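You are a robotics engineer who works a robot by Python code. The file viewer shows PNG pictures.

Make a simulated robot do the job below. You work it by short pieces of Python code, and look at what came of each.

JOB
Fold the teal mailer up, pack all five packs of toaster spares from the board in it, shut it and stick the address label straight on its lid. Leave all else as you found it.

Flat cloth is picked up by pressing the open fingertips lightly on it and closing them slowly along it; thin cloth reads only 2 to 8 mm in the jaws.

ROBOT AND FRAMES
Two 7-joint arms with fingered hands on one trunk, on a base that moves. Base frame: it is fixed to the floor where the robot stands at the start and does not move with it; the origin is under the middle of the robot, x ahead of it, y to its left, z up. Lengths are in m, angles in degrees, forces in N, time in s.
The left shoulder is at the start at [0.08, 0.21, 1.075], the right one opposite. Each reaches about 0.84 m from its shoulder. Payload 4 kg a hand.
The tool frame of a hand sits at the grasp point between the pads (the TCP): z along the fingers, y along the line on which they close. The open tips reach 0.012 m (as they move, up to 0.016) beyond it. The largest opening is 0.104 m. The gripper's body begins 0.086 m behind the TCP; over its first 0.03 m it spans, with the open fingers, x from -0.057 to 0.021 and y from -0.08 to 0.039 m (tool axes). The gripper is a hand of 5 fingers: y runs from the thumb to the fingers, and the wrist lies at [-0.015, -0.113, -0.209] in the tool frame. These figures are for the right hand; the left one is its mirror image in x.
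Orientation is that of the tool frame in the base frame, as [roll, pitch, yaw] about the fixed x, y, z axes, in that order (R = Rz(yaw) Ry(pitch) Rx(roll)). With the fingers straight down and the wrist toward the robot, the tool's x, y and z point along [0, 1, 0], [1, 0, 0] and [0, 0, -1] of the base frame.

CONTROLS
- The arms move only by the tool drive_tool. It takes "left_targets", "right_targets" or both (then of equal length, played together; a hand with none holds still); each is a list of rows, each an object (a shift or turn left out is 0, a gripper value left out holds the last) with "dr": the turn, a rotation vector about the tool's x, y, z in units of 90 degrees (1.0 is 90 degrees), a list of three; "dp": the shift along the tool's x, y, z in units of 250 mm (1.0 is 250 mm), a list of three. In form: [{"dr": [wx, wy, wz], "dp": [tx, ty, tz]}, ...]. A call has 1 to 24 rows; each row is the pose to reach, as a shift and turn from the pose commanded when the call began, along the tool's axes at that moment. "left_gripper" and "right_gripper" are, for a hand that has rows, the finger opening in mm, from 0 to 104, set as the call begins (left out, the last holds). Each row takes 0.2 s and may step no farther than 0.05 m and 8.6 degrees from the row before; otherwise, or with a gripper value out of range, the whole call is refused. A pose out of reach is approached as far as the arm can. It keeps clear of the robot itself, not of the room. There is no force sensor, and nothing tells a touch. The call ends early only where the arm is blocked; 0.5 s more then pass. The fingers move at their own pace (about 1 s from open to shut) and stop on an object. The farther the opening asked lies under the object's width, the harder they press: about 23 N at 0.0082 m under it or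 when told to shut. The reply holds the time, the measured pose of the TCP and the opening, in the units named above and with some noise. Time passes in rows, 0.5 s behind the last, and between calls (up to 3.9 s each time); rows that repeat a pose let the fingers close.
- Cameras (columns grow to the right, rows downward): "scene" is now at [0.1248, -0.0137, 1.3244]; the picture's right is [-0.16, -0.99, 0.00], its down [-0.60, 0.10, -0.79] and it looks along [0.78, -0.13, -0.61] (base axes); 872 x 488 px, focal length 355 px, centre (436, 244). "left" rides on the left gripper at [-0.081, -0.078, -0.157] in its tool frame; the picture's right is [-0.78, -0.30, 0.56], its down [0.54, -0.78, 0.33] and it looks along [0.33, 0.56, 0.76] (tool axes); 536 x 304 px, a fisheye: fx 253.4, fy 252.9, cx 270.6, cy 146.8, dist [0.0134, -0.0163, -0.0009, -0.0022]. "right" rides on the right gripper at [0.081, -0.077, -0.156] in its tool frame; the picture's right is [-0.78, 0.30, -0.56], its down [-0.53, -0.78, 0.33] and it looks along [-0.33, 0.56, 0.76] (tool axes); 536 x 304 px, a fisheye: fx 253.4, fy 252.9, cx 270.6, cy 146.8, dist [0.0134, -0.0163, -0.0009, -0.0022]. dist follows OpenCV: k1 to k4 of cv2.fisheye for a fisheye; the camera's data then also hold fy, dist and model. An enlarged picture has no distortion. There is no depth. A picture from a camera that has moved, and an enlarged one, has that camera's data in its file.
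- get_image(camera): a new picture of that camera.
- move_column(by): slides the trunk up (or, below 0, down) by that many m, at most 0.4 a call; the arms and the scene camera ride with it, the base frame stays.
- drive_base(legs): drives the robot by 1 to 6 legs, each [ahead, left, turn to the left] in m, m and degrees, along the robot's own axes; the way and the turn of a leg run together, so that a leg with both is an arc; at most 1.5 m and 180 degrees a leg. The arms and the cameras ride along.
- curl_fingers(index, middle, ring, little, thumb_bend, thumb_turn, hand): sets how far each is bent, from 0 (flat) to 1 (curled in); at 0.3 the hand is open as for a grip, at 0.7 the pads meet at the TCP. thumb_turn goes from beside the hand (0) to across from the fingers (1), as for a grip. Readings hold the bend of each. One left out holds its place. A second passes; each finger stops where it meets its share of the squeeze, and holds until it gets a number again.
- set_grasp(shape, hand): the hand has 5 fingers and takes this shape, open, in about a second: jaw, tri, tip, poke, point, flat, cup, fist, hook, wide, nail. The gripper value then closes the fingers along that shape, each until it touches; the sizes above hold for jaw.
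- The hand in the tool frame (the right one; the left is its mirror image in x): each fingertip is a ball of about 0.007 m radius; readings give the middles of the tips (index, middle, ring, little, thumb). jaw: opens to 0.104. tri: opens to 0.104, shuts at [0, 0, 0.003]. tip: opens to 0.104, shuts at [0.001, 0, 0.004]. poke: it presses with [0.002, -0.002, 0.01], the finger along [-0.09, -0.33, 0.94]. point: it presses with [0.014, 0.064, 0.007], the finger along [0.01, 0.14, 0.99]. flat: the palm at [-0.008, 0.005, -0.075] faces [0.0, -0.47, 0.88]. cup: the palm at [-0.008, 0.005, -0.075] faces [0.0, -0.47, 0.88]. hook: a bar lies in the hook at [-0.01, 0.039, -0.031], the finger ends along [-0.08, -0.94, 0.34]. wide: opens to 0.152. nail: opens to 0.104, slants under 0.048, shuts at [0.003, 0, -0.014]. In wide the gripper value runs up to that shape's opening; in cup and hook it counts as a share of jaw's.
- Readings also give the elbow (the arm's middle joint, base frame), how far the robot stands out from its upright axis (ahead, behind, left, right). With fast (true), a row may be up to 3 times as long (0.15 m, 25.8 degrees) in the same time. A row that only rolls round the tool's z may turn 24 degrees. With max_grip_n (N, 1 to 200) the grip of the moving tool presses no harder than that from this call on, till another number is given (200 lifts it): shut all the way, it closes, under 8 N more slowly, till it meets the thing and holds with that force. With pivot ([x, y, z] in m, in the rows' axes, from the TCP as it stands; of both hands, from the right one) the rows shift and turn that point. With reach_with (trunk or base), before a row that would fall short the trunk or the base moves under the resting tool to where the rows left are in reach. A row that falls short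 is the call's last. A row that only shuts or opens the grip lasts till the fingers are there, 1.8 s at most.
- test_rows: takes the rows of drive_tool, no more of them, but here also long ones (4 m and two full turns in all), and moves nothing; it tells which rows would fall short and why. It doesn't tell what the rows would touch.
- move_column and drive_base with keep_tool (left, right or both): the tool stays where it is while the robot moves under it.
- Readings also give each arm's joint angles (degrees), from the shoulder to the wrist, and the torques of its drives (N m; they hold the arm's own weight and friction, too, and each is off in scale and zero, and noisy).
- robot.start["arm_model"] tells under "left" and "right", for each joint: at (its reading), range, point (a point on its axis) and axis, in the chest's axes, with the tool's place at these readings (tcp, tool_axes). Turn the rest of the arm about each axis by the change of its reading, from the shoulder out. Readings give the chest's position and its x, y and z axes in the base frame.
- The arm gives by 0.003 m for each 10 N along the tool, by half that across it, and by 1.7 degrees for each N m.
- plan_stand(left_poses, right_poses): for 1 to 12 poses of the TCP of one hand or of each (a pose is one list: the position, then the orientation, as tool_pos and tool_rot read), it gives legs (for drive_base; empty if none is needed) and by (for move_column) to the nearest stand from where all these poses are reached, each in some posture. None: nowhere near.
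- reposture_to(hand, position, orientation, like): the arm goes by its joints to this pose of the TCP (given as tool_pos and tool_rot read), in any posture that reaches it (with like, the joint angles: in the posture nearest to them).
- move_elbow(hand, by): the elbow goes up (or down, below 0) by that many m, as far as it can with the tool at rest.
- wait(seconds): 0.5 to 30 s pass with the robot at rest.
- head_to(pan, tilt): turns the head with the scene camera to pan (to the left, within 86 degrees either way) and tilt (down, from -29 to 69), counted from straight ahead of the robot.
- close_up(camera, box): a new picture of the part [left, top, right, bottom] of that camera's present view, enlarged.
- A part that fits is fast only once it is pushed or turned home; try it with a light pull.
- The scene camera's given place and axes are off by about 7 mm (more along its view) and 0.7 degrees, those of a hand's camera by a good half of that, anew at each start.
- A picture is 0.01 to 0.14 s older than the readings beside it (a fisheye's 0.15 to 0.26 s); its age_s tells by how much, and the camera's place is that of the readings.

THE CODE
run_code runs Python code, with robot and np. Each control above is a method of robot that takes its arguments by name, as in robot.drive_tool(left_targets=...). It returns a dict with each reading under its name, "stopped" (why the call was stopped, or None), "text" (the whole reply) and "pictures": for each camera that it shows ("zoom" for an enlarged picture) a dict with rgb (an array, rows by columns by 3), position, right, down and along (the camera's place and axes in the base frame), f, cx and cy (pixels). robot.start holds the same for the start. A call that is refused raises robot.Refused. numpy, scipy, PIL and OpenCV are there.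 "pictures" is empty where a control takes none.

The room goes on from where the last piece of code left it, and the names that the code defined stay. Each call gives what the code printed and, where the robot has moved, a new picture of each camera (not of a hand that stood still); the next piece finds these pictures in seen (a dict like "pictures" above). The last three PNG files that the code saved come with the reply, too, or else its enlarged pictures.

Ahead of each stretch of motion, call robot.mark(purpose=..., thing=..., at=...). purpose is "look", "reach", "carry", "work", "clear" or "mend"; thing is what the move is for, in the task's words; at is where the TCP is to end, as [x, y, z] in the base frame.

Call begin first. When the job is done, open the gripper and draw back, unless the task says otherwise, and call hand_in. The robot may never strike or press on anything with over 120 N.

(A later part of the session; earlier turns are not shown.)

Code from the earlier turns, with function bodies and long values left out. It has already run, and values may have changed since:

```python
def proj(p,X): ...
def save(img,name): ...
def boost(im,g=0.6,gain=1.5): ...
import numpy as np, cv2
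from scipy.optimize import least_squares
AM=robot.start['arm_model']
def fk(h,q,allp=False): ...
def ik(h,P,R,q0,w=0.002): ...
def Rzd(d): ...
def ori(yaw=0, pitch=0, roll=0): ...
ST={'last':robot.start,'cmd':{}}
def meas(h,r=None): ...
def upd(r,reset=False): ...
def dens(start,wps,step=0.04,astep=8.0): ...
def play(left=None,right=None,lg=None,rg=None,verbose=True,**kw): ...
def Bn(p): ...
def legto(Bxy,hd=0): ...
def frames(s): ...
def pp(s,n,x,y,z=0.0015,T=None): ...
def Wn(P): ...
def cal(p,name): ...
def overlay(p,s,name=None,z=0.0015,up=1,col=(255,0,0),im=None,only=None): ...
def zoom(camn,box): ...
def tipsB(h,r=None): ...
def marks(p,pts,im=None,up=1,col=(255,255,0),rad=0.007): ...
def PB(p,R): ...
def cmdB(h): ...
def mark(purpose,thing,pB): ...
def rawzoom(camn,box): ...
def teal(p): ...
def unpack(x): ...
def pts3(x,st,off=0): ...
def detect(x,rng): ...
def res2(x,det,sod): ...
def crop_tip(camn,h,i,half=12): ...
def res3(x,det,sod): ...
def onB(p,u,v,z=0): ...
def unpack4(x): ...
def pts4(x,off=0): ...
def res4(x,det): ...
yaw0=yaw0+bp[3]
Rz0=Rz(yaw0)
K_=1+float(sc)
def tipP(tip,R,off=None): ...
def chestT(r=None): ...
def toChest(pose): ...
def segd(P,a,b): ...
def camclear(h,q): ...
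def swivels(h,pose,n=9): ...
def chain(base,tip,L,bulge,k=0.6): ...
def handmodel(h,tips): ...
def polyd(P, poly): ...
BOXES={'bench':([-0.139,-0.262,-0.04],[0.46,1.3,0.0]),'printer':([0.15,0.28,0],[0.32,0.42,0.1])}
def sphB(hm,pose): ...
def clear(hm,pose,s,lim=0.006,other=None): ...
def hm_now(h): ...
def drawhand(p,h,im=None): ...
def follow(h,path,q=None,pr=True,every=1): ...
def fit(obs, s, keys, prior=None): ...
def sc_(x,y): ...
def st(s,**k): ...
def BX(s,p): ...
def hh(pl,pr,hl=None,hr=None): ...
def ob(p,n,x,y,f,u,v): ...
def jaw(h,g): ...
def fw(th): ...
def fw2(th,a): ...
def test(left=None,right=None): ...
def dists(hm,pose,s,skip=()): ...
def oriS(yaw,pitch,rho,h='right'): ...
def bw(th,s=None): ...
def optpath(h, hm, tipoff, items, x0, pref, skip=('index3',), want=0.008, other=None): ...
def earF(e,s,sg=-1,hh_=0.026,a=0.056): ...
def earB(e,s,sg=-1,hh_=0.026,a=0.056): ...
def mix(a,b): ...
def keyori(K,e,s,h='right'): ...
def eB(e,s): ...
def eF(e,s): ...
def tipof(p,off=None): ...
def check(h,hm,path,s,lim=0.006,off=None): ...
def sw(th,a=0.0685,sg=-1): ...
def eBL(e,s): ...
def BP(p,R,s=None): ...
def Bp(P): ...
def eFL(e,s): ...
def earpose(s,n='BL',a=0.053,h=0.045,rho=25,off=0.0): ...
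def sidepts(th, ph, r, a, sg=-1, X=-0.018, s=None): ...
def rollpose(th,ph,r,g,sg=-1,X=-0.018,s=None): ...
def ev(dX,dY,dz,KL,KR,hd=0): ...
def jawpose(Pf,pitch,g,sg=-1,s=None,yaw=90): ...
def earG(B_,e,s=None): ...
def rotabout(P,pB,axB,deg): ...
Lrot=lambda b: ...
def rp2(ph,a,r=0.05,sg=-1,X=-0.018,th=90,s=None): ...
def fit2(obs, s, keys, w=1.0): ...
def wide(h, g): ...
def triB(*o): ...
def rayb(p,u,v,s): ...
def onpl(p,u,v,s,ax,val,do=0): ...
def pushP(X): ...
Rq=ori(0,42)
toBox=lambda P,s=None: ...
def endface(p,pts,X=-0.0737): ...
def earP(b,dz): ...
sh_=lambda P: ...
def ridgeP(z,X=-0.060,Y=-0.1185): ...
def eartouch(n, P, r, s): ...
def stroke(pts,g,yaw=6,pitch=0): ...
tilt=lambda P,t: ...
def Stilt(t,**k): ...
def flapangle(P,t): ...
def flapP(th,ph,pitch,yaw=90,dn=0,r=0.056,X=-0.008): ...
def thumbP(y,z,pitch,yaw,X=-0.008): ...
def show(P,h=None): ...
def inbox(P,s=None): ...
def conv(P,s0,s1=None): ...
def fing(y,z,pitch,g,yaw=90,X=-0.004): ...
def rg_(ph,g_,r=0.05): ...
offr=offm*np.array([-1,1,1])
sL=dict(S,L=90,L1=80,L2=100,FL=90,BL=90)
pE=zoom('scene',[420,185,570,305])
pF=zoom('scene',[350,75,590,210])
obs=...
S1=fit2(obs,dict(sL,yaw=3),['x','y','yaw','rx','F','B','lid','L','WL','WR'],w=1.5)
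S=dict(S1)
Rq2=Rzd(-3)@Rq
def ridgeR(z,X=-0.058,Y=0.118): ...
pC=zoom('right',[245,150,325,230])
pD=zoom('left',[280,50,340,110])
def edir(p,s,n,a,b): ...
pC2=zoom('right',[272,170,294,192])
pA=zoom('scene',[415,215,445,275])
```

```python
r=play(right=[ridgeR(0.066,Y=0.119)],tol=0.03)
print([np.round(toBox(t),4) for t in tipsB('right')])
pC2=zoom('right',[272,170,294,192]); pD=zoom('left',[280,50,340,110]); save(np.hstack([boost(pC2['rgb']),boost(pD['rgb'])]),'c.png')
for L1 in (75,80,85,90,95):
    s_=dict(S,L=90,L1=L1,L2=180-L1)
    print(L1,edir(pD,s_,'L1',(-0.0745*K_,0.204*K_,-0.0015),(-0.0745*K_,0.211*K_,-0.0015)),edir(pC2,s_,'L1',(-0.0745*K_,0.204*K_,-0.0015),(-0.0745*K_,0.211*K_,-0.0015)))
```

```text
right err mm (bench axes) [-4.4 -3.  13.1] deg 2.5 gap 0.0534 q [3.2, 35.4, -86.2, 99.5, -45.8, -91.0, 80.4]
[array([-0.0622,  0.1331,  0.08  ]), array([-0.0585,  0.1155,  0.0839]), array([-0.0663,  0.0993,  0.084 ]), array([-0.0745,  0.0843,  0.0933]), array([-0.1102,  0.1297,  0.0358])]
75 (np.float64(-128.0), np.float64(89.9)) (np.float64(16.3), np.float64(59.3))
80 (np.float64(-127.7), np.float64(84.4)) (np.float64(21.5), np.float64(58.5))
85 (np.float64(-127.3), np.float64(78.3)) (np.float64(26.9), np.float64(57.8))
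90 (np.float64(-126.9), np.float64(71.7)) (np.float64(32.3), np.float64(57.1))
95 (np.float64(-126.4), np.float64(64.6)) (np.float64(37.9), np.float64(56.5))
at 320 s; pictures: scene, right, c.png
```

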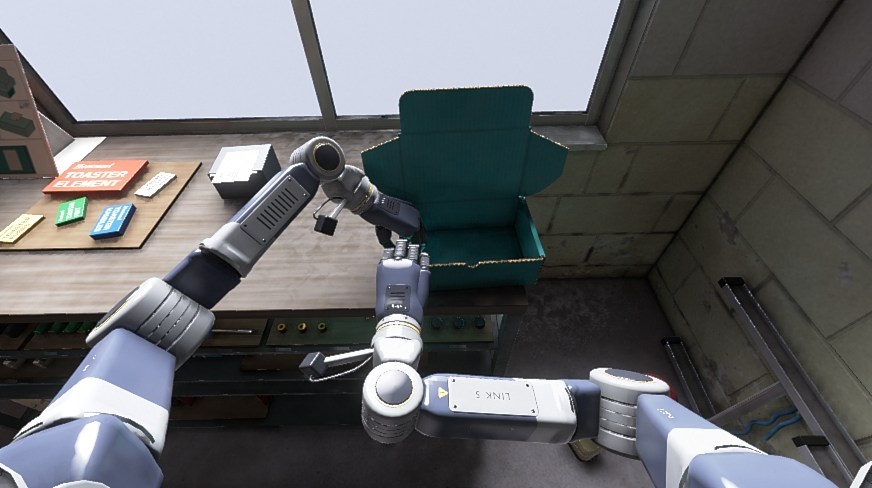

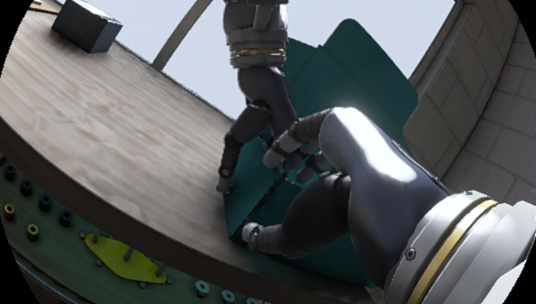

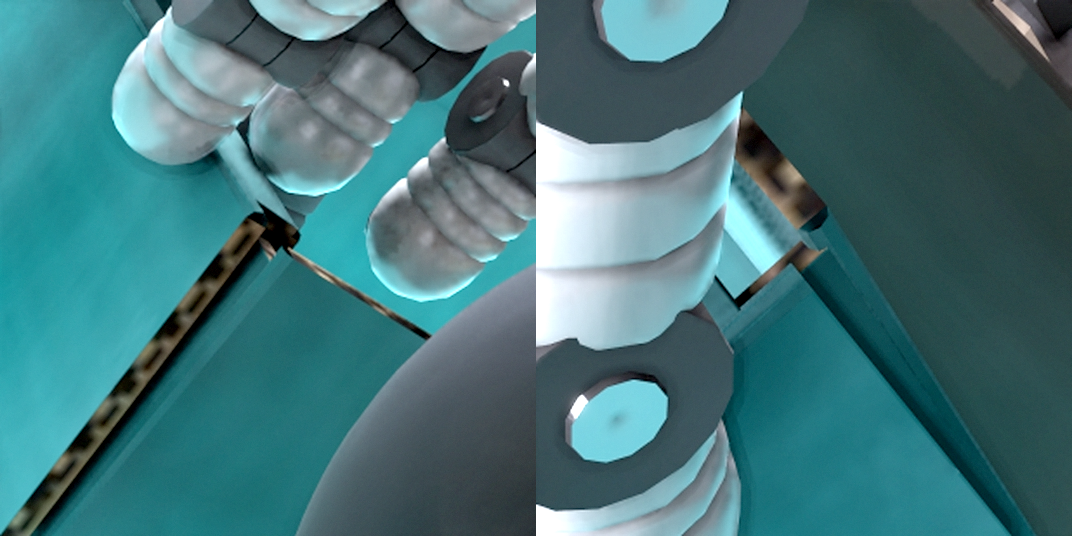

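```python
wR=PB(np.array([-0.20,-0.27,0.15]),ori(15,35))
pr=dens(ST['cmd']['right'],[(*ridgeR(0.10,X=-0.062),0.02),ridgeR(0.125,X=-0.10,Y=0.09),wR])
check('right',jaw('right',50),pr[2:],dict(S,L1=90,L2=90),0.008,off=False); follow('right',pr,every=3)
mark('clear','left ridge of the mailer',Bn(wR[0]))
r=play(right=pr,tol=0.012)
pA=zoom('scene',[385,252,415,277]); pE=zoom('scene',[528,245,558,270]); save(np.vstack([boost(pA['rgb']),boost(pE['rgb'])]),'a.png')
pD=zoom('left',[280,50,340,110]); save(boost(pD['rgb']),'d.png')
```

```text
0 [ -0.  31. -77.  99. -46. -87.  74.] e0 cam0.116 elbow [-0.36 -0.33  0.05]
3 [ -6.  17. -63. 113. -56. -84.  58.] e0 cam0.116 elbow [-0.43 -0.32  0.02]
6 [  6. -12. -43. 137. -36. -57.  21.] e0 cam0.116 elbow [-0.59 -0.32  0.02]
8 [ 54. -24. -52. 146.  12. -63. -29.] e6 cam0.115 elbow [-0.6  -0.21  0.04]
9 [103. -37. -71. 146.  27. -92. -55.] e8 cam0.081 elbow [-0.49 -0.12  0.08]
SHORT ['right'] ["right hand out of reach, approached as far as the arm can: row 9 (row 9: the arm would meet the robot's body; short by 0.036 m and 3.0 degrees)"]
right [ 16.6  68.1 -14.5] [64.6, 51.4, -116.4, 144.5, -22.0, -78.4, 67.5]
Traceback (most recent call last):
  File "code224", line 5, in <module>
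    r=play(right=pr,tol=0.012)
RuntimeError: fell short
at 323 s; pictures: scene, right
```

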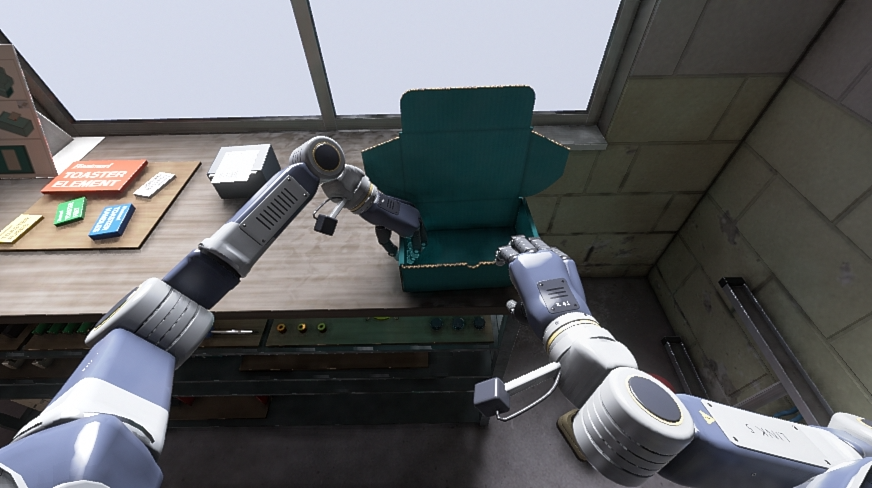

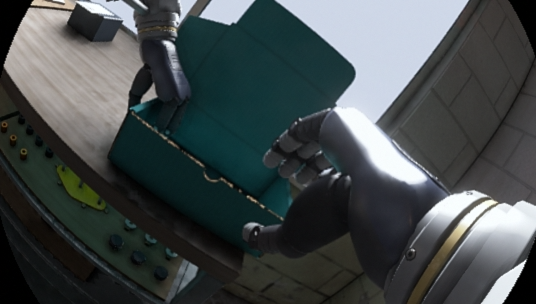

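```python
print(Bn(meas('right')[0]))
pA=zoom('scene',[388,252,418,277]); pE=zoom('scene',[528,245,558,270]); save(np.vstack([boost(pA['rgb']),boost(pE['rgb'])]),'a.png')
pP=zoom('scene',[0,140,215,260]); save(pP['rgb'],'b.png')
pQ=zoom('scene',[190,130,300,205]); save(pQ['rgb'],'c.png')
print([np.round(toBox(t),4) for t in tipsB('left')])
```

```text
[-0.1834 -0.2019  0.1355]
[array([-0.0106,  0.1111,  0.0152]), array([0.0071, 0.1104, 0.0144]), array([0.0228, 0.1084, 0.0184]), array([0.0389, 0.1109, 0.0306]), array([-0.0034,  0.1315,  0.016 ])]
at 323 s; pictures: a.png, b.png, c.png
```

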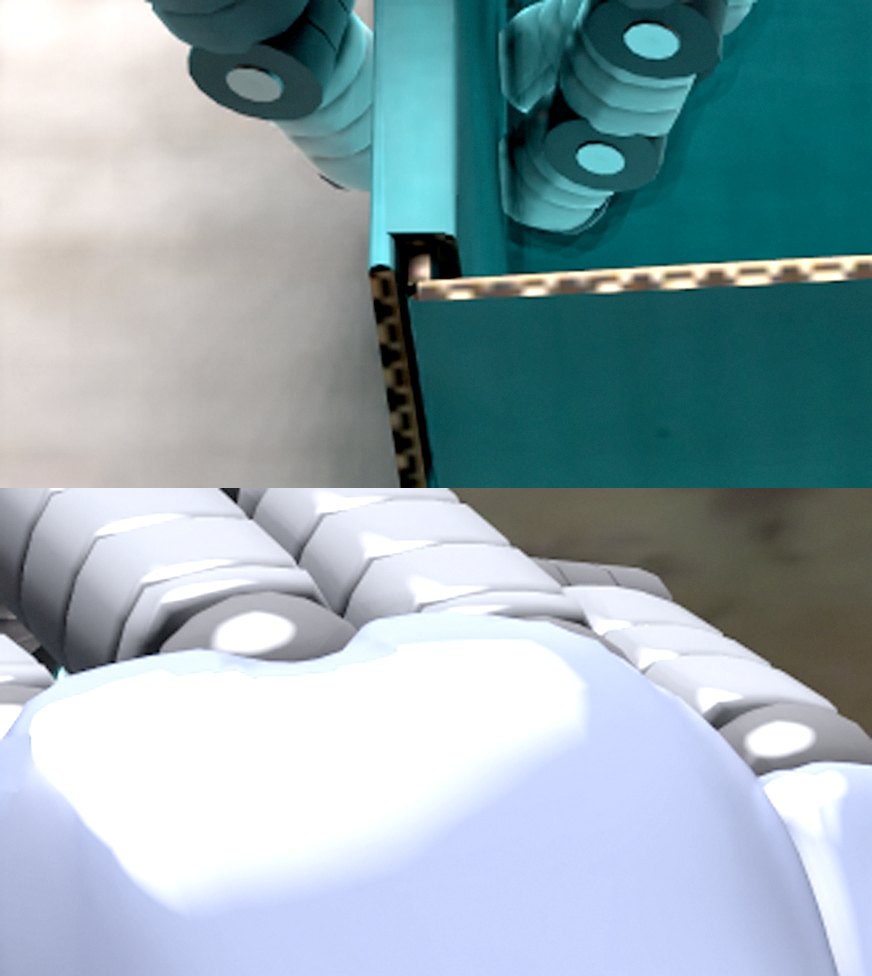

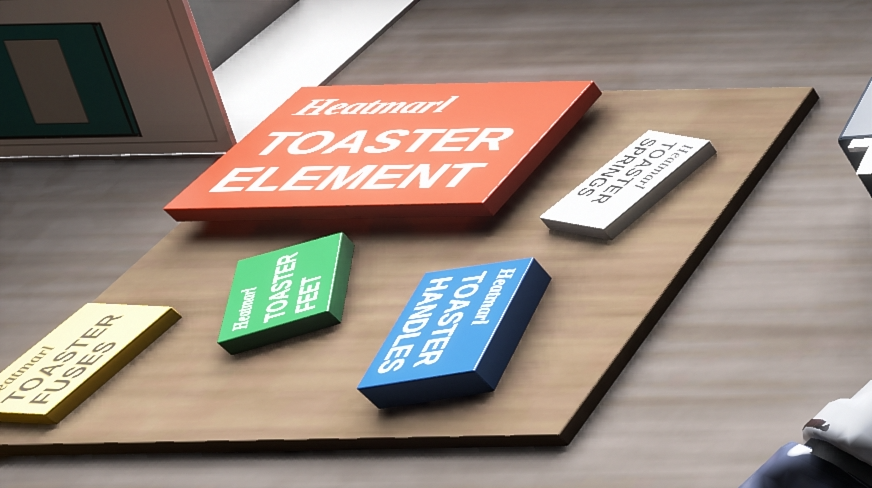

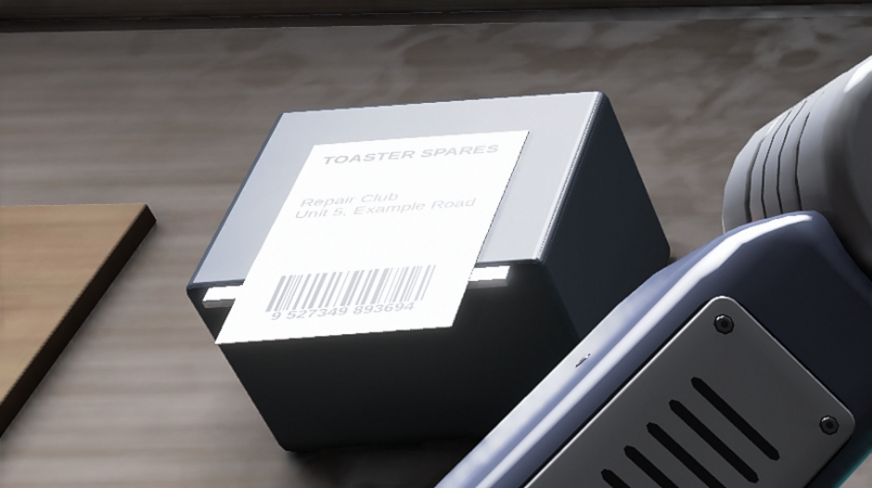

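```python
def vh(p,bot,top,zb):
    Pb=onB(p,*bot,zb)
    f=lambda z: proj(p,Wn([Pb[0],Pb[1],z[0]]))[0]-np.array(top)
    o=least_squares(f,[zb+0.01]); return np.round(Pb,4),round(o.x[0]-zb,4),np.round(o.fun,1)
print('board',vh(pP,(569,446),(563,435),0),vh(pP,(819,98),(813,88),0))
zb=0.009
V={'red':[((491,215),(482,203)),((602,93),(593,81)),((176,221),(165,209))],'white':[((612,239),(604,229)),((717,151),(708,140))],'blue':[((380,408),(358,388)),((495,390),(474,372)),((552,278),(533,257))],
'green':[((230,354),(218,342)),((341,322),(328,310)),((355,245),(342,232))],'yellow':[((54,424),(44,415)),((182,316),(172,307))]}
TP={'red':[(165,209),(482,203),(593,81),(303,87)],'white':[(540,217),(604,229),(708,140),(650,130)],'blue':[(358,388),(474,372),(533,257),(425,273)],'green':[(218,342),(328,310),(342,232),(239,260)],'yellow':[(44,415),(172,307),(88,304)]}
for n in V:
    hs=[vh(pP,b,t,zb) for b,t in V[n]]; h=np.mean([x[1] for x in hs]); P=np.array([onB(pP,*t,zb+h) for t in TP[n]])
    print(n,[x[1] for x in hs],np.round(P[:,:2],3).tolist(),np.round(np.linalg.norm(P-np.roll(P,-1,0),axis=1),3))
print('printer',vh(pQ,(289,451),(188,289),0),vh(pQ,(670,258),(603,92),0))
pP1,pQ1=pP,pQ
for h in ('left',):
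    m=AM[h]; print(np.round(m['point'],3),m['tcp'],m['range'])
print(Bn(np.array(ST['last']['chest position'])))
```

```text
board (array([0.0124, 0.5145, 0.    ]), np.float64(0.0066), array([-2.5,  2.4])) (array([ 0.3111,  0.5146, -0.    ]), np.float64(0.0076), array([-0.1,  0.1]))
red [np.float64(0.0084), np.float64(0.0091), np.float64(0.0082)] [[0.188, 0.837], [0.188, 0.65], [0.309, 0.65], [0.309, 0.836]] [0.186 0.121 0.186 0.121]
white [np.float64(0.0074), np.float64(0.0087)] [[0.175, 0.609], [0.163, 0.566], [0.245, 0.546], [0.257, 0.587]] [0.045 0.085 0.043 0.085]
blue [np.float64(0.0151), np.float64(0.0146), np.float64(0.0158)] [[0.033, 0.618], [0.043, 0.565], [0.132, 0.584], [0.12, 0.637]] [0.054 0.091 0.054 0.089]
green [np.float64(0.0083), np.float64(0.0091), np.float64(0.0098)] [[0.075, 0.725], [0.098, 0.681], [0.164, 0.716], [0.141, 0.76]] [0.049 0.074 0.049 0.075]
yellow [np.float64(0.006), np.float64(0.0065)] [[0.027, 0.782], [0.106, 0.774], [0.11, 0.824]] [0.08  0.049 0.093]
printer (array([0.1673, 0.4044, 0.    ]), np.float64(0.0727), array([ 1.3, -0.8])) (array([0.2794, 0.2971, 0.    ]), np.float64(0.0745), array([-1.8,  0.7]))
[[ 0.077  0.209  0.07 ]
 [ 0.078  0.209  0.   ]
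 [ 0.1    0.271 -0.06 ]
 [ 0.142  0.407 -0.216]
 [ 0.194  0.443 -0.141]
 [ 0.311  0.548 -0.012]
 [ 0.354  0.548 -0.067]] [0.4255, 0.5335, -0.2203] [[-107.0, 107.0], [-66.0, 124.0], [-147.0, 147.0], [2.0, 147.0], [-164.0, 164.0], [-115.0, 115.0], [-172.0, 172.0]]
[-0.5837 -0.0983  0.3092]
at 323 s; pictures: none, as the robot has not moved
```

```python
R0=np.array([-0.587,-0.098,0])
def atstand(P,st): p,R=Bp(P); return PB(p-(np.r_[st,0]-R0),R)
q0=np.array([20,50,-50,70,60,-60,-40.])
for stnd in [(-0.49,0.34),(-0.49,0.40),(-0.51,0.38)]:
    print(stnd)
    for nm,p,o in [('red',(0.2485,0.743,0.014),(0,0)),('yellow',(0.068,0.80,0.013),(90,0)),('yellow',(0.068,0.80,0.013),(-90,0)),('green',(0.12,0.72,0.013),(-62,0)),('blue',(0.082,0.60,0.016),(-78,0)),('white',(0.21,0.577,0.013),(-103,0)),('white',(0.21,0.577,0.013),(77,0)),
        ('box0',(-0.03,0.15,0.03),(0,0)),('box0t',(-0.03,0.15,0.04),(0,-25)),('box-90',(-0.03,0.15,0.02),(-90,0)),('box0',(-0.03,0.22,0.03),(0,0)),('box0t',(-0.03,0.22,0.04),(0,-25))]:
        P=atstand(PB(np.array(p),ori(*o)),stnd); q,e,a=ik('left',*toChest(P),q0,w=0.0005); c,Rc=chestT()
        print('  ',nm,o,np.round(q),f'e{e*1000:.0f} a{a:.0f} cam{camclear("left",q):.3f}','elbow chest',np.round(fk('left',q,True)[2][3],2))
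```

```text
(-0.49, 0.34)
   red (0, 0) [ 24.  74. -17.  16.  30. -55. -23.] e0 a0 cam0.116 elbow chest [ 0.33  0.33 -0.1 ]
   yellow (90, 0) [ 11.  48.  11.  63. -43. -95.  61.] e0 a0 cam0.116 elbow chest [ 0.29  0.25 -0.21]
   yellow (-90, 0) [  38.   81.  -61.    3.   91. -101. -124.] e8 a3 cam0.073 elbow chest [ 0.3   0.41 -0.05]
   green (-62, 0) [ 38.  68. -34.  30.  68. -90. -83.] e0 a0 cam0.066 elbow chest [ 0.28  0.39 -0.12]
   blue (-78, 0) [ 42.  64. -56.  54.  85. -89. -74.] e0 a0 cam0.070 elbow chest [ 0.26  0.4  -0.14]
   white (-103, 0) [  13.   82.  -74.    3.  107.  -87. -115.] e33 a11 cam0.081 elbow chest [ 0.36  0.3  -0.04]
   white (77, 0) [ -6.  74. -10.  15. -27. -87.  87.] e0 a0 cam0.116 elbow chest [ 0.36  0.18 -0.1 ]
   box0 (0, 0) [-25.  62. -62.  69.  16. -96.  76.] e0 a0 cam0.116 elbow chest [ 0.32  0.12 -0.15]
   box0t (0, -25) [-23.  79. -73.  49.  59. -91.  69.] e0 a0 cam0.116 elbow chest [ 0.35  0.11 -0.06]
   box-90 (-90, 0) [ -7.  65. -64.  63.  74. -66. -31.] e0 a0 cam0.114 elbow chest [ 0.35  0.19 -0.14]
   box0 (0, 0) [ -13.   54.  -60.   85.   11. -100.   70.] e0 a0 cam0.116 elbow chest [ 0.31  0.17 -0.18]
   box0t (0, -25) [ -9.  76. -74.  66.  59. -94.  71.] e0 a0 cam0.116 elbow chest [ 0.37  0.18 -0.08]
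(-0.49, 0.4)
   red (0, 0) [ 22.  68. -27.  30.  31. -58. -11.] e0 a0 cam0.116 elbow chest [ 0.33  0.32 -0.13]
   yellow (90, 0) [  2.  46.  14.  68. -46. -99.  64.] e0 a0 cam0.116 elbow chest [ 0.28  0.21 -0.22]
   yellow (-90, 0) [  40.   76.  -53.   19.   85. -102. -111.] e0 a0 cam0.058 elbow chest [ 0.29  0.41 -0.09]
   green (-62, 0) [ 35.  61. -29.  44.  62. -90. -73.] e0 a0 cam0.068 elbow chest [ 0.28  0.36 -0.16]
   blue (-78, 0) [ 38.  63. -59.  60.  84. -85. -66.] e0 a0 cam0.081 elbow chest [ 0.27  0.38 -0.15]
   white (-103, 0) [   8.   82.  -72.    3.  107.  -85. -110.] e29 a10 cam0.080 elbow chest [ 0.37  0.27 -0.05]
   white (77, 0) [-13.  80. -24.   3. -14. -85.  95.] e1 a0 cam0.116 elbow chest [ 0.36  0.15 -0.07]
   box0 (0, 0) [-39.  65. -51.  52.  10. -91.  74.] e0 a0 cam0.116 elbow chest [ 0.3   0.06 -0.14]
   box0t (0, -25) [-38.  81. -67.  27.  55. -87.  63.] e0 a0 cam0.116 elbow chest [ 0.32  0.04 -0.05]
   box-90 (-90, 0) [-20.  67. -58.  49.  71. -64. -33.] e0 a0 cam0.114 elbow chest [ 0.34  0.13 -0.12]
   box0 (0, 0) [-23.  61. -62.  72.  16. -97.  76.] e0 a0 cam0.116 elbow chest [ 0.32  0.12 -0.15]
   box0t (0, -25) [-21.  78. -73.  52.  59. -91.  69.] e0 a0 cam0.116 elbow chest [ 0.36  0.12 -0.07]
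(-0.51, 0.38)
   red (0, 0) [ 19.  77. -28.  10.  39. -50. -19.] e0 a0 cam0.116 elbow chest [ 0.35  0.31 -0.08]
   yellow (90, 0) [  3.  51.  18.  60. -49. -95.  64.] e0 a0 cam0.116 elbow chest [ 0.3   0.21 -0.2 ]
   yellow (-90, 0) [  34.   81.  -57.    3.   88. -100. -120.] e6 a2 cam0.071 elbow chest [ 0.31  0.39 -0.06]
   green (-62, 0) [ 33.  68. -29.  31.  63. -88. -79.] e0 a0 cam0.069 elbow chest [ 0.3   0.36 -0.13]
   blue (-78, 0) [ 36.  66. -58.  51.  86. -85. -72.] e0 a0 cam0.077 elbow chest [ 0.28  0.38 -0.13]
   white (-103, 0) [  10.   82.  -74.    3.  108.  -83. -112.] e38 a13 cam0.084 elbow chest [ 0.37  0.28 -0.04]
   white (77, 0) [-11.  80.  -0.   3. -37. -81.  93.] e7 a2 cam0.116 elbow chest [ 0.36  0.15 -0.07]
   box0 (0, 0) [-33.  66. -56.  55.  14. -90.  74.] e0 a0 cam0.116 elbow chest [ 0.31  0.08 -0.13]
   box0t (0, -25) [-35.  81. -66.  28.  54. -87.  61.] e0 a0 cam0.116 elbow chest [ 0.33  0.06 -0.05]
   box-90 (-90, 0) [-17.  68. -58.  48.  73. -65. -36.] e0 a0 cam0.112 elbow chest [ 0.34  0.14 -0.12]
   box0 (0, 0) [-17.  64. -68.  73.  21. -94.  77.] e0 a0 cam0.116 elbow chest [ 0.34  0.15 -0.14]
   box0t (0, -25) [-18.  77. -71.  52.  58. -91.  66.] e0 a0 cam0.116 elbow chest [ 0.36  0.14 -0.07]
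at 323 s; pictures: none, as the robot has not moved
```

```python
def floorpoly(p,im=None):
    im=np.ascontiguousarray(boost(p['rgb'])).copy()
    c=np.array([(-0.90,-0.37),(-0.30,-0.37),(-0.20,0.0),(-0.20,0.64),(-0.80,0.64),(-0.90,-0.37)])
    P=np.concatenate([np.linspace(a,b,40) for a,b in zip(c[:-1],c[1:])]); P=np.c_[P,np.full(len(P),-0.76)]
    Pw=Wn(P); ok=((Pw-p['position'])@p['along'])>0.1; uv=proj(p,Pw[ok])
    for u,v in uv:
        if abs(u)<2000 and abs(v)<2000: cv2.circle(im,(int(u),int(v)),2,(255,0,0),-1)
    return im
ps=cal(robot.get_image(camera='scene')['pictures']['scene'],'scene'); save(floorpoly(ps),'a.png')
save(floorpoly(robot.start['pictures']['scene']),'b.png')
pr_=robot.get_image(camera='right')['pictures']['right']; pl_=robot.get_image(camera='left')['pictures']['left']
save(np.hstack([floorpoly(pr_),floorpoly(pl_)]),'c.png')
```

```text
at 323 s; pictures: a.png, b.png, c.png
```

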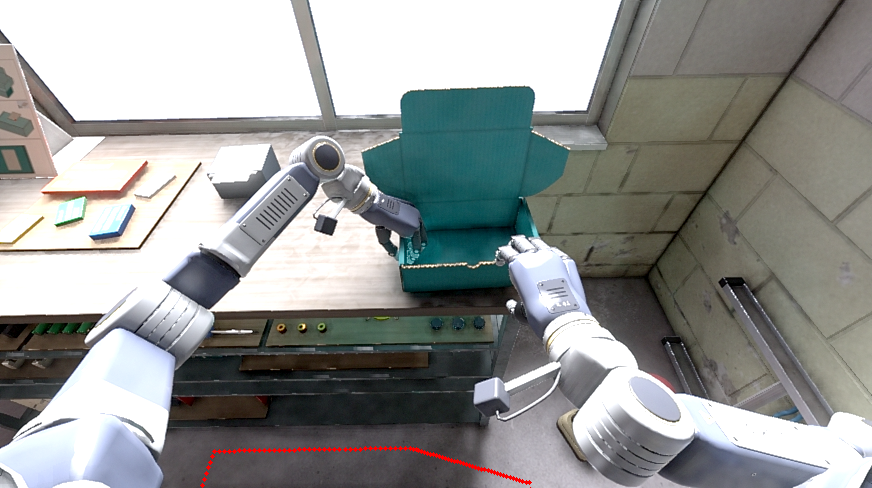

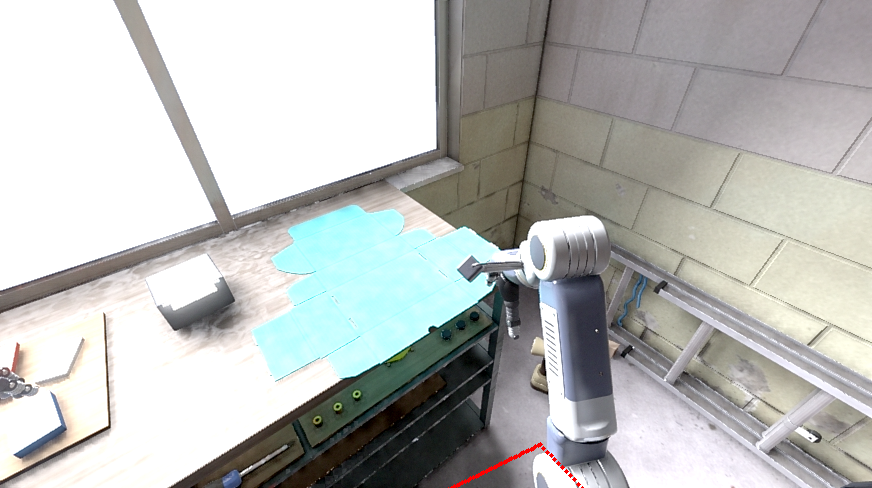

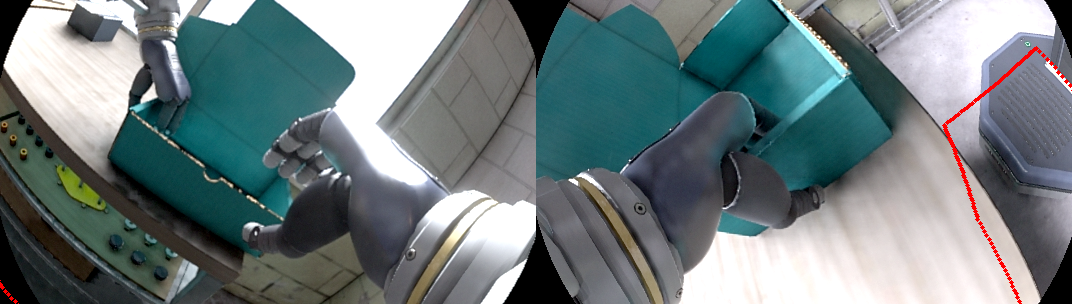

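```python
def drive(Bxy,hd=0,**kw):
    x,y,h=ST['last']['robot x, y, heading']; T0=(np.array([x,y,0]),Rzd(h))
    r=upd(robot.drive_base(legs=[legto(Bxy,hd)],**kw)); x,y,h=r['robot x, y, heading']; T1=(np.array([x,y,0]),Rzd(h))
    keep=kw.get('keep_tool')
    for hh_ in ('left','right'):
        if keep in (hh_,'both'): continue
        p,R=ST['cmd'][hh_]; Rr=T1[1]@T0[1].T; ST['cmd'][hh_]=(T1[0]+Rr@(p-T0[0]),Rr@R)
    print(r['stopped'],'robot B',np.round(Bn([x,y,0.76]),4),round(h-np.degrees(yaw0),2))
    for hh_ in ('left','right'): print(hh_,np.round(Rz0.T@(meas(hh_)[0]-ST['cmd'][hh_][0])*1000,1))
    return r
mark('carry','folded mailer, slid toward the board',cmdB('left')[0]+[0.042,0.33,0])
r=drive((-0.545,0.232))
```

```text
None robot B [-0.5443  0.2299  0.    ] -0.45
left [ 1.4 -0.9 -1.3]
right [2.  0.1 0.5]
at 326 s; pictures: scene, right, left
```

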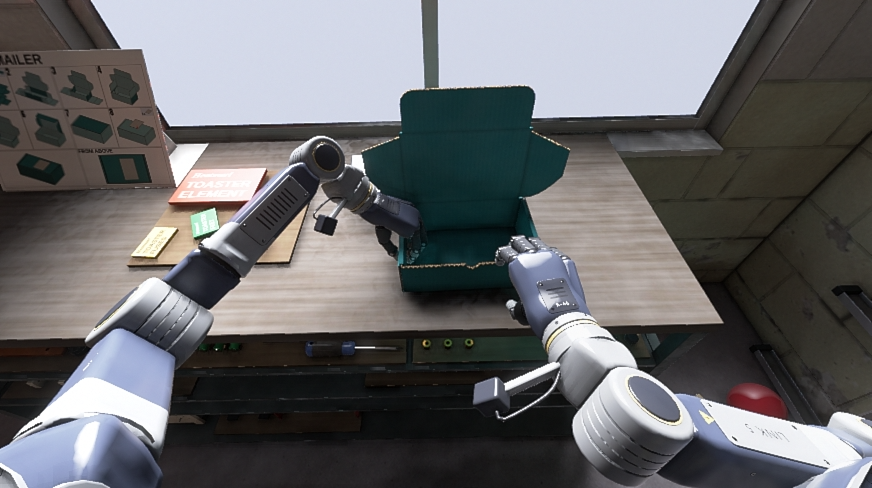

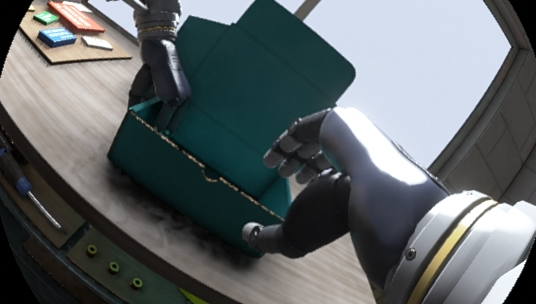

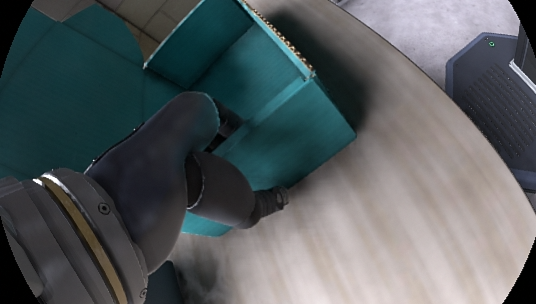

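```python
S['x']+=0.0427; S['y']+=0.3235; S['yaw']=3.0; S.update(L=90,L1=90,L2=90)
pS=zoom('scene',[0,45,185,195]); save(cv2.convertScaleAbs(pS['rgb'],alpha=1.7),'a.png')
pP=zoom('scene',[120,160,310,270]); save(pP['rgb'],'b.png')
pR=zoom('right',[15,0,135,70]); save(pR['rgb'],'c.png')
```

```text
at 326 s; pictures: a.png, b.png, c.png
```

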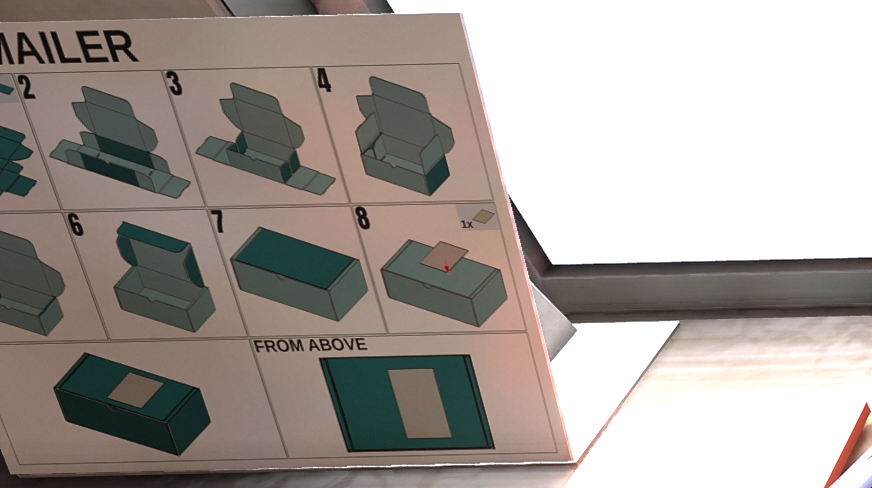

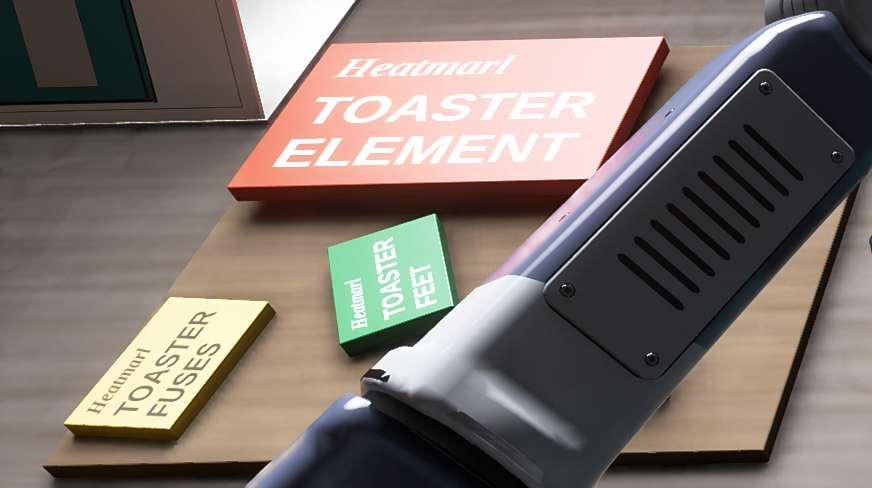

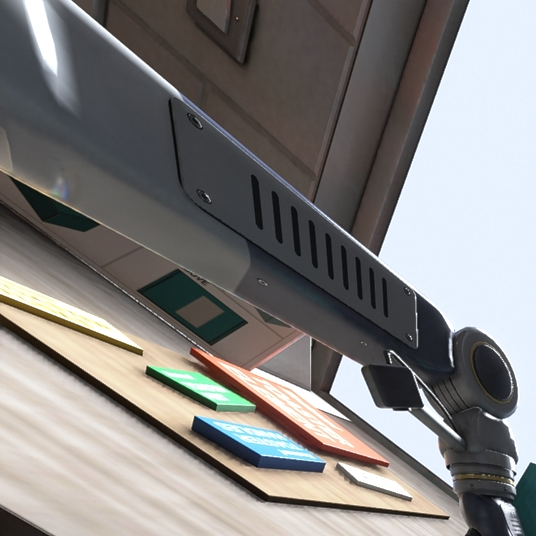

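```python
def T_(*a):
    o=triB(*a); return o
print('red NL top',T_((pP1,165,209),(pP,228,187),(pR,191,348)))
print('red NL bot',T_((pP1,176,221),(pP,236,201),(pR,190,355)))
print('red FR top',T_((pP1,593,81),(pP,663,37),(pR,389,462)))
print('red FL top',T_((pP1,303,87),(pP,330,44)))
print('green',T_((pP1,218,342),(pP,340,343),(pR,147,366)), T_((pP1,342,232),(pP,436,213),(pR,255,405)))
print('yellow',T_((pP1,172,307),(pP,268,302),(pR,143,347)),T_((pP1,44,415),(pP,171,428)))
print('board',T_((pP1,563,435),(pP,767,449),(pR,270,496)))
print('blue',T_((pP1,358,388),(pR,194,416)),T_((pP1,474,372),(pR,259,455)))
pR2=zoom('right',[50,35,115,75]); save(pR2['rgb'],'c.png')
pP3=zoom('scene',[160,185,230,215]); save(boost(pP3['rgb']),'b.png')
```

```text
red NL top (array([0.1806, 0.8265, 0.0227]), [0.8, 1.4, 2.1])
red NL bot (array([0.1817, 0.8285, 0.0129]), [0.9, 1.1, 1.4])
red FR top (array([0.2962, 0.6389, 0.0259]), [1.1, 0.8, 1.8])
red FL top (array([0.3006, 0.8262, 0.0234]), [0.0, 0.0])
green (array([0.076 , 0.7269, 0.016 ]), [0.8, 1.0, 1.7]) (array([0.1631, 0.7163, 0.0176]), [0.9, 1.4, 2.1])
yellow (array([0.102 , 0.7703, 0.0186]), [1.4, 0.3, 1.6]) (array([0.0243, 0.7769, 0.0185]), [0.3, 0.3])
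board (array([0.0132, 0.5137, 0.0075]), [0.4, 0.7, 1.1])
blue (array([0.0378, 0.6263, 0.0189]), [0.9, 0.9]) (array([0.0469, 0.5709, 0.02  ]), [0.7, 0.7])
at 326 s; pictures: c.png, b.png
```

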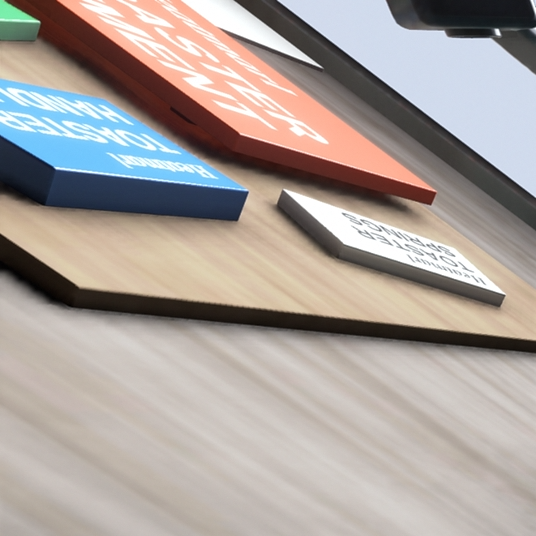

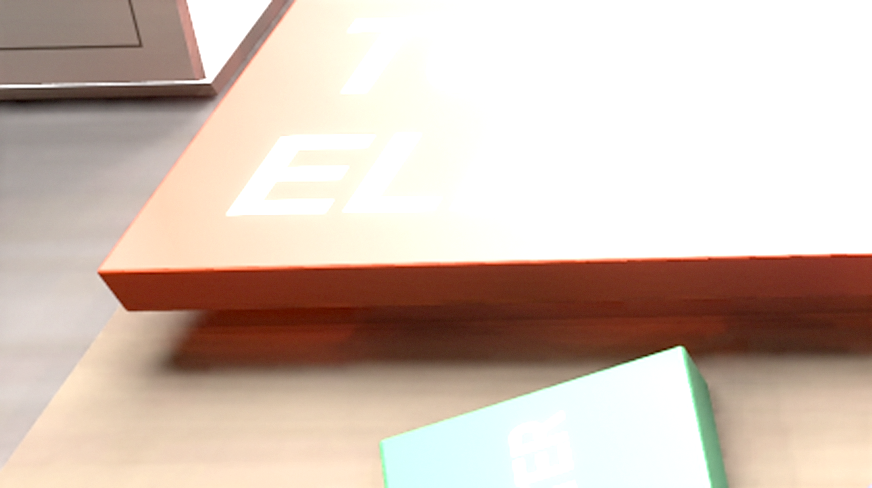

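```python
R0=np.r_[Bn(np.r_[ST['last']['robot x, y, heading'][:2],0.76])[:2],0]; print(R0)
for stnd in [(-0.49,0.34),(-0.48,0.35)]:
    print(stnd)
    for nm,p,o in [('red',(0.24,0.733,0.024),(0,0)),('yellow',(0.066,0.797,0.018),(-4,0)),('green',(0.12,0.72,0.018),(28,0)),('white',(0.21,0.577,0.018),(-14,0)),
        ('boxR',(0.02,0.12,0.014),(3,0)),('boxRhi',(0.02,0.12,0.12),(3,0)),('boxL',(0.02,0.195,0.014),(3,0)),('box0t',(0.02,0.165,0.04),(3,-12)),('box0t',(0.0,0.165,0.13),(3,-12))]:
        P=atstand(PB(np.array(p),ori(*o)),stnd); q,e,a=ik('left',*toChest(P),q0,w=0.0005)
        print('  ',nm,o,np.round(q),f'e{e*1000:.0f} a{a:.0f} cam{camclear("left",q):.3f}','elbow chest',np.round(fk('left',q,True)[2][3],2))
pL,RL=cmdB('left'); print(pL,cmdB('right')[0])
BOXES['printer']=([0.14,0.28,0],[0.30,0.42,0.078])
wl=[PB(pL+[0,0,0.05],RL),PB(pL+[0,0.005,0.10],RL),PB(np.array([0.01,0.38,0.14]),ori(-50,3)),PB(np.array([0.02,0.465,0.125]),ori(0,0))]
pl=dens(ST['cmd']['left'],[(*wl[0],0.025)]+wl[1:])
wR=PB(np.array([-0.075,-0.16,0.15]),ori(30,25))
pr=dens(ST['cmd']['right'],[PB(np.array([-0.11,0.05,0.15]),ori(22,28)),wR])
check('left',jaw('left',30),pl,S,0.006,off=False); check('right',jaw('right',50),pr,S,0.01,off=False)
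follow('left',pl,every=3); follow('right',pr,every=2); test(left=pl,right=pr)
```

```text
[-0.5443  0.2299  0.    ]
(-0.49, 0.34)
   red (0, 0) [ 26.  70. -21.  27.  31. -60. -19.] e0 a0 cam0.116 elbow chest [ 0.32  0.34 -0.12]
   yellow (-4, 0) [ 45.  44. -12.  73.  30. -85. -32.] e0 a0 cam0.106 elbow chest [ 0.21  0.35 -0.23]
   green (28, 0) [ 36.  44. -29.  76.   8. -81.  22.] e0 a0 cam0.116 elbow chest [ 0.23  0.33 -0.23]
   white (-14, 0) [ 25.  60. -39.  52.  39. -66.  -8.] e0 a0 cam0.116 elbow chest [ 0.3   0.33 -0.16]
   boxR (3, 0) [-32.  66. -57.  50.  14. -87.  74.] e0 a0 cam0.116 elbow chest [ 0.32  0.08 -0.13]
   boxRhi (3, 0) [-29.  81. -66.  53.  31. -95.  75.] e0 a0 cam0.116 elbow chest [ 0.35  0.08 -0.05]
   boxL (3, 0) [-14.  64. -69.  70.  21. -91.  77.] e0 a0 cam0.116 elbow chest [ 0.34  0.16 -0.14]
   box0t (3, -12) [-19.  79. -78.  55.  50. -86.  75.] e0 a0 cam0.116 elbow chest [ 0.36  0.13 -0.06]
   box0t (3, -12) [-17.  92. -83.  59.  64. -93.  78.] e0 a0 cam0.116 elbow chest [0.37 0.14 0.01]
(-0.48, 0.35)
   red (0, 0) [ 28.  66. -24.  34.  31. -62. -16.] e0 a0 cam0.116 elbow chest [ 0.31  0.34 -0.14]
   yellow (-4, 0) [ 53.  43. -24.  77.  36. -83. -27.] e0 a0 cam0.109 elbow chest [ 0.19  0.37 -0.23]
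   green (28, 0) [ 37.  43. -30.  80.   7. -83.  23.] e0 a0 cam0.116 elbow chest [ 0.22  0.33 -0.23]
   white (-14, 0) [ 26.  58. -40.  57.  38. -68.  -6.] e0 a0 cam0.116 elbow chest [ 0.29  0.33 -0.17]
   boxR (3, 0) [-34.  65. -53.  49.  11. -88.  74.] e0 a0 cam0.116 elbow chest [ 0.31  0.07 -0.14]
   boxRhi (3, 0) [-31.  80. -63.  52.  28. -96.  74.] e0 a0 cam0.116 elbow chest [ 0.34  0.07 -0.06]
   boxL (3, 0) [-17.  62. -66.  69.  19. -92.  77.] e0 a0 cam0.116 elbow chest [ 0.33  0.15 -0.15]
   box0t (3, -12) [-21.  77. -74.  54.  46. -89.  75.] e0 a0 cam0.116 elbow chest [ 0.36  0.12 -0.07]
   box0t (3, -12) [-20.  91. -80.  59.  60. -95.  79.] e0 a0 cam0.116 elbow chest [0.37 0.13 0.  ]
[0.0101 0.2889 0.0185] [-0.1411  0.1242  0.1355]
left 0 [0.01  0.289 0.043] L2:index3:4
left 1 [0.01  0.289 0.068] L2:index3:4
left 2 [0.01  0.291 0.093] L1:index3:6 L2:index3:6
0 [ 26.  69. -67.  61.  95. -81. -64.] e0 cam0.087 elbow [-0.22  0.57  0.19]
3 [ 27.  81. -71.  62. 107. -82. -60.] e0 cam0.088 elbow [-0.2   0.59  0.25]
6 [ 40.  81. -73.  77. 100. -73. -38.] e0 cam0.109 elbow [-0.24  0.64  0.25]
9 [ 49.  81. -73.  88.  90. -67. -15.] e0 cam0.116 elbow [-0.28  0.67  0.26]
12 [ 54.  82. -76.  94.  76. -67.  11.] e0 cam0.116 elbow [-0.3   0.68  0.26]
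15 [ 55.  83. -78.  96.  64. -71.  35.] e0 cam0.116 elbow [-0.3   0.69  0.27]
16 [ 55.  84. -79.  97.  61. -73.  42.] e0 cam0.116 elbow [-0.3   0.69  0.27]
0 [  73.   62. -108.  144.   -3.  -66.   66.] e0 cam0.116 elbow [-0.4  -0.25  0.18]
2 [ 85.  88. -98. 136.  31. -35.  59.] e0 cam0.116 elbow [-0.46 -0.29  0.3 ]
4 [  93.  106. -105.  126.   49.   -6.   47.] e0 cam0.116 elbow [-0.5  -0.27  0.4 ]
6 [  95.  113. -112.  113.   14.   16.   83.] e0 cam0.116 elbow [-0.51 -0.26  0.43]
8 [  96.  105. -107.   97.  -10.   32.   99.] e0 cam0.116 elbow [-0.52 -0.27  0.39]
right hand would fall short: row 1, 2, 3, 4, 5, 6, 7, 8, 9, 10, 11, 12, 13, 14, 15, 16, 17 (row 1: the arm would meet the robot's body; short by 0.013 m and 3.0 degrees; another posture of the arm reaches the last pose; with reach_with the robot looks for a place from which the rows are in reach)
left fingertips at the last pose, as now bent (base frame): [[0.51, 0.417, 0.88], [0.501, 0.431, 0.88], [0.494, 0.446, 0.884], [0.483, 0.458, 0.896], [0.487, 0.412, 0.881]]
right fingertips at the last pose, as now bent (base frame): [[0.722, -0.149, 0.92], [0.737, -0.158, 0.92], [0.751, -0.167, 0.925], [0.762, -0.179, 0.936], [0.696, -0.202, 0.894]]
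at 326 s; pictures: scene
```

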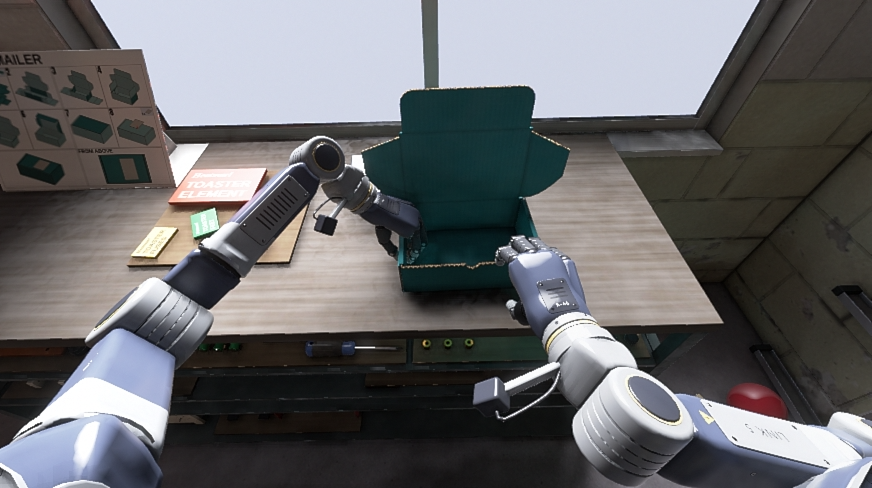

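```python
print(ST['last']['right_joint angles'],np.round(cmdB('right')[1],2))
wR=PB(np.array([-0.06,-0.18,0.14]),ori(20,22))
pr=dens(ST['cmd']['right'],[PB(np.array([-0.085,0.12,0.15]),ori(15,28)),PB(np.array([-0.04,0.02,0.15]),ori(15,22)),wR])
check('right',jaw('right',50),pr,S,0.02,off=False); follow('right',pr,every=2); test(left=pl,right=pr)
```

```text
[64.6, 51.4, -116.4, 144.4, -22.1, -78.4, 67.5] [[-0.17  0.78  0.6 ]
 [ 0.99  0.13  0.1 ]
 [ 0.    0.61 -0.79]]
0 [ 60.  56. -99. 140.  -1. -76.  61.] e0 cam0.116 elbow [-0.36 -0.21  0.14]
2 [ 63.  66. -85. 131.  27. -66.  51.] e0 cam0.116 elbow [-0.36 -0.24  0.18]
4 [ 72.  69. -80. 122.  46. -58.  35.] e0 cam0.116 elbow [-0.4  -0.26  0.2 ]
6 [ 82.  62. -74. 117.  61. -57.  10.] e0 cam0.116 elbow [-0.45 -0.25  0.16]
8 [ 84.  51. -60. 109.  70. -68. -14.] e0 cam0.116 elbow [-0.46 -0.21  0.11]
10 [ 80.  47. -44.  99.  74. -78. -31.] e0 cam0.110 elbow [-0.45 -0.19  0.09]
every row is in reach
left fingertips at the last pose, as now bent (base frame): [[0.51, 0.417, 0.88], [0.501, 0.431, 0.88], [0.494, 0.446, 0.884], [0.483, 0.458, 0.896], [0.487, 0.412, 0.881]]
right fingertips at the last pose, as now bent (base frame): [[0.75, -0.161, 0.909], [0.763, -0.172, 0.909], [0.775, -0.184, 0.913], [0.784, -0.197, 0.925], [0.715, -0.211, 0.885]]
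at 326 s; pictures: scene
```

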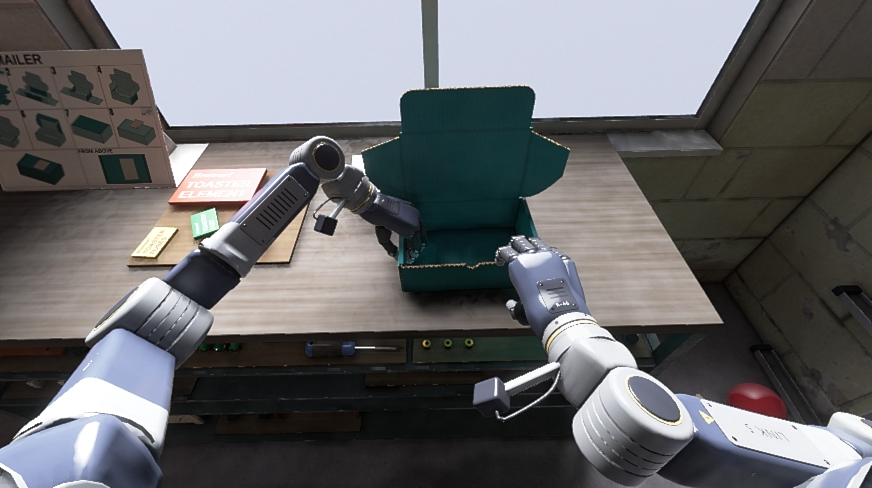

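```python
wl=[PB(pL+[0,0,0.05],RL),PB(pL+[0,0.005,0.10],RL),PB(np.array([0.01,0.38,0.135]),ori(-45,3)),PB(np.array([0.026,0.49,0.10]),ori(12,0))]
pl=[ST['cmd']['left']]*2+dens(ST['cmd']['left'],[(*wl[0],0.025)]+wl[1:])
mark('clear','left wall of the mailer',[0.026,0.49,0.10])
r=play(left=pl[:6],right=pr[:3],lg=32,tol=0.012,max_grip_n=200)
mark('reach','blue pack of toaster handles',[0.082,0.601,0.10])
r=play(left=pl[6:],right=pr[3:],lg=104,tol=0.012)
r=drive((-0.49,0.34))
pA=zoom('scene',[400,100,690,330]); save(overlay(pA,S),'a.png')
```

```text
left err mm (bench axes) [ 1.9 -2.9 -0.4] deg 0.2 gap 0.031 q [23.9, 74.5, -58.7, 62.3, 94.5, -89.0, -58.2]
right err mm (bench axes) [ 1.5 -1.9  1.1] deg 0.3 gap 0.0495 q [64.0, 65.8, -84.7, 131.3, 27.9, -65.7, 49.8]
left err mm (bench axes) [ 1.2 -2.4 -1.9] deg 0.3 gap 0.0979 q [50.1, 67.1, -67.5, 95.4, 40.3, -86.7, 43.7]
right err mm (bench axes) [ 0.9 -1.8 -1.8] deg 0.2 gap 0.0495 q [96.4, 71.9, -77.7, 98.1, 99.1, -50.2, -29.5]
None robot B [-0.4836  0.3368  0.    ] -0.05
left [-3.4  1.7 -0.4]
right [-3.8  1.5 -0.7]
at 333 s; pictures: scene, right, left, a.png
```

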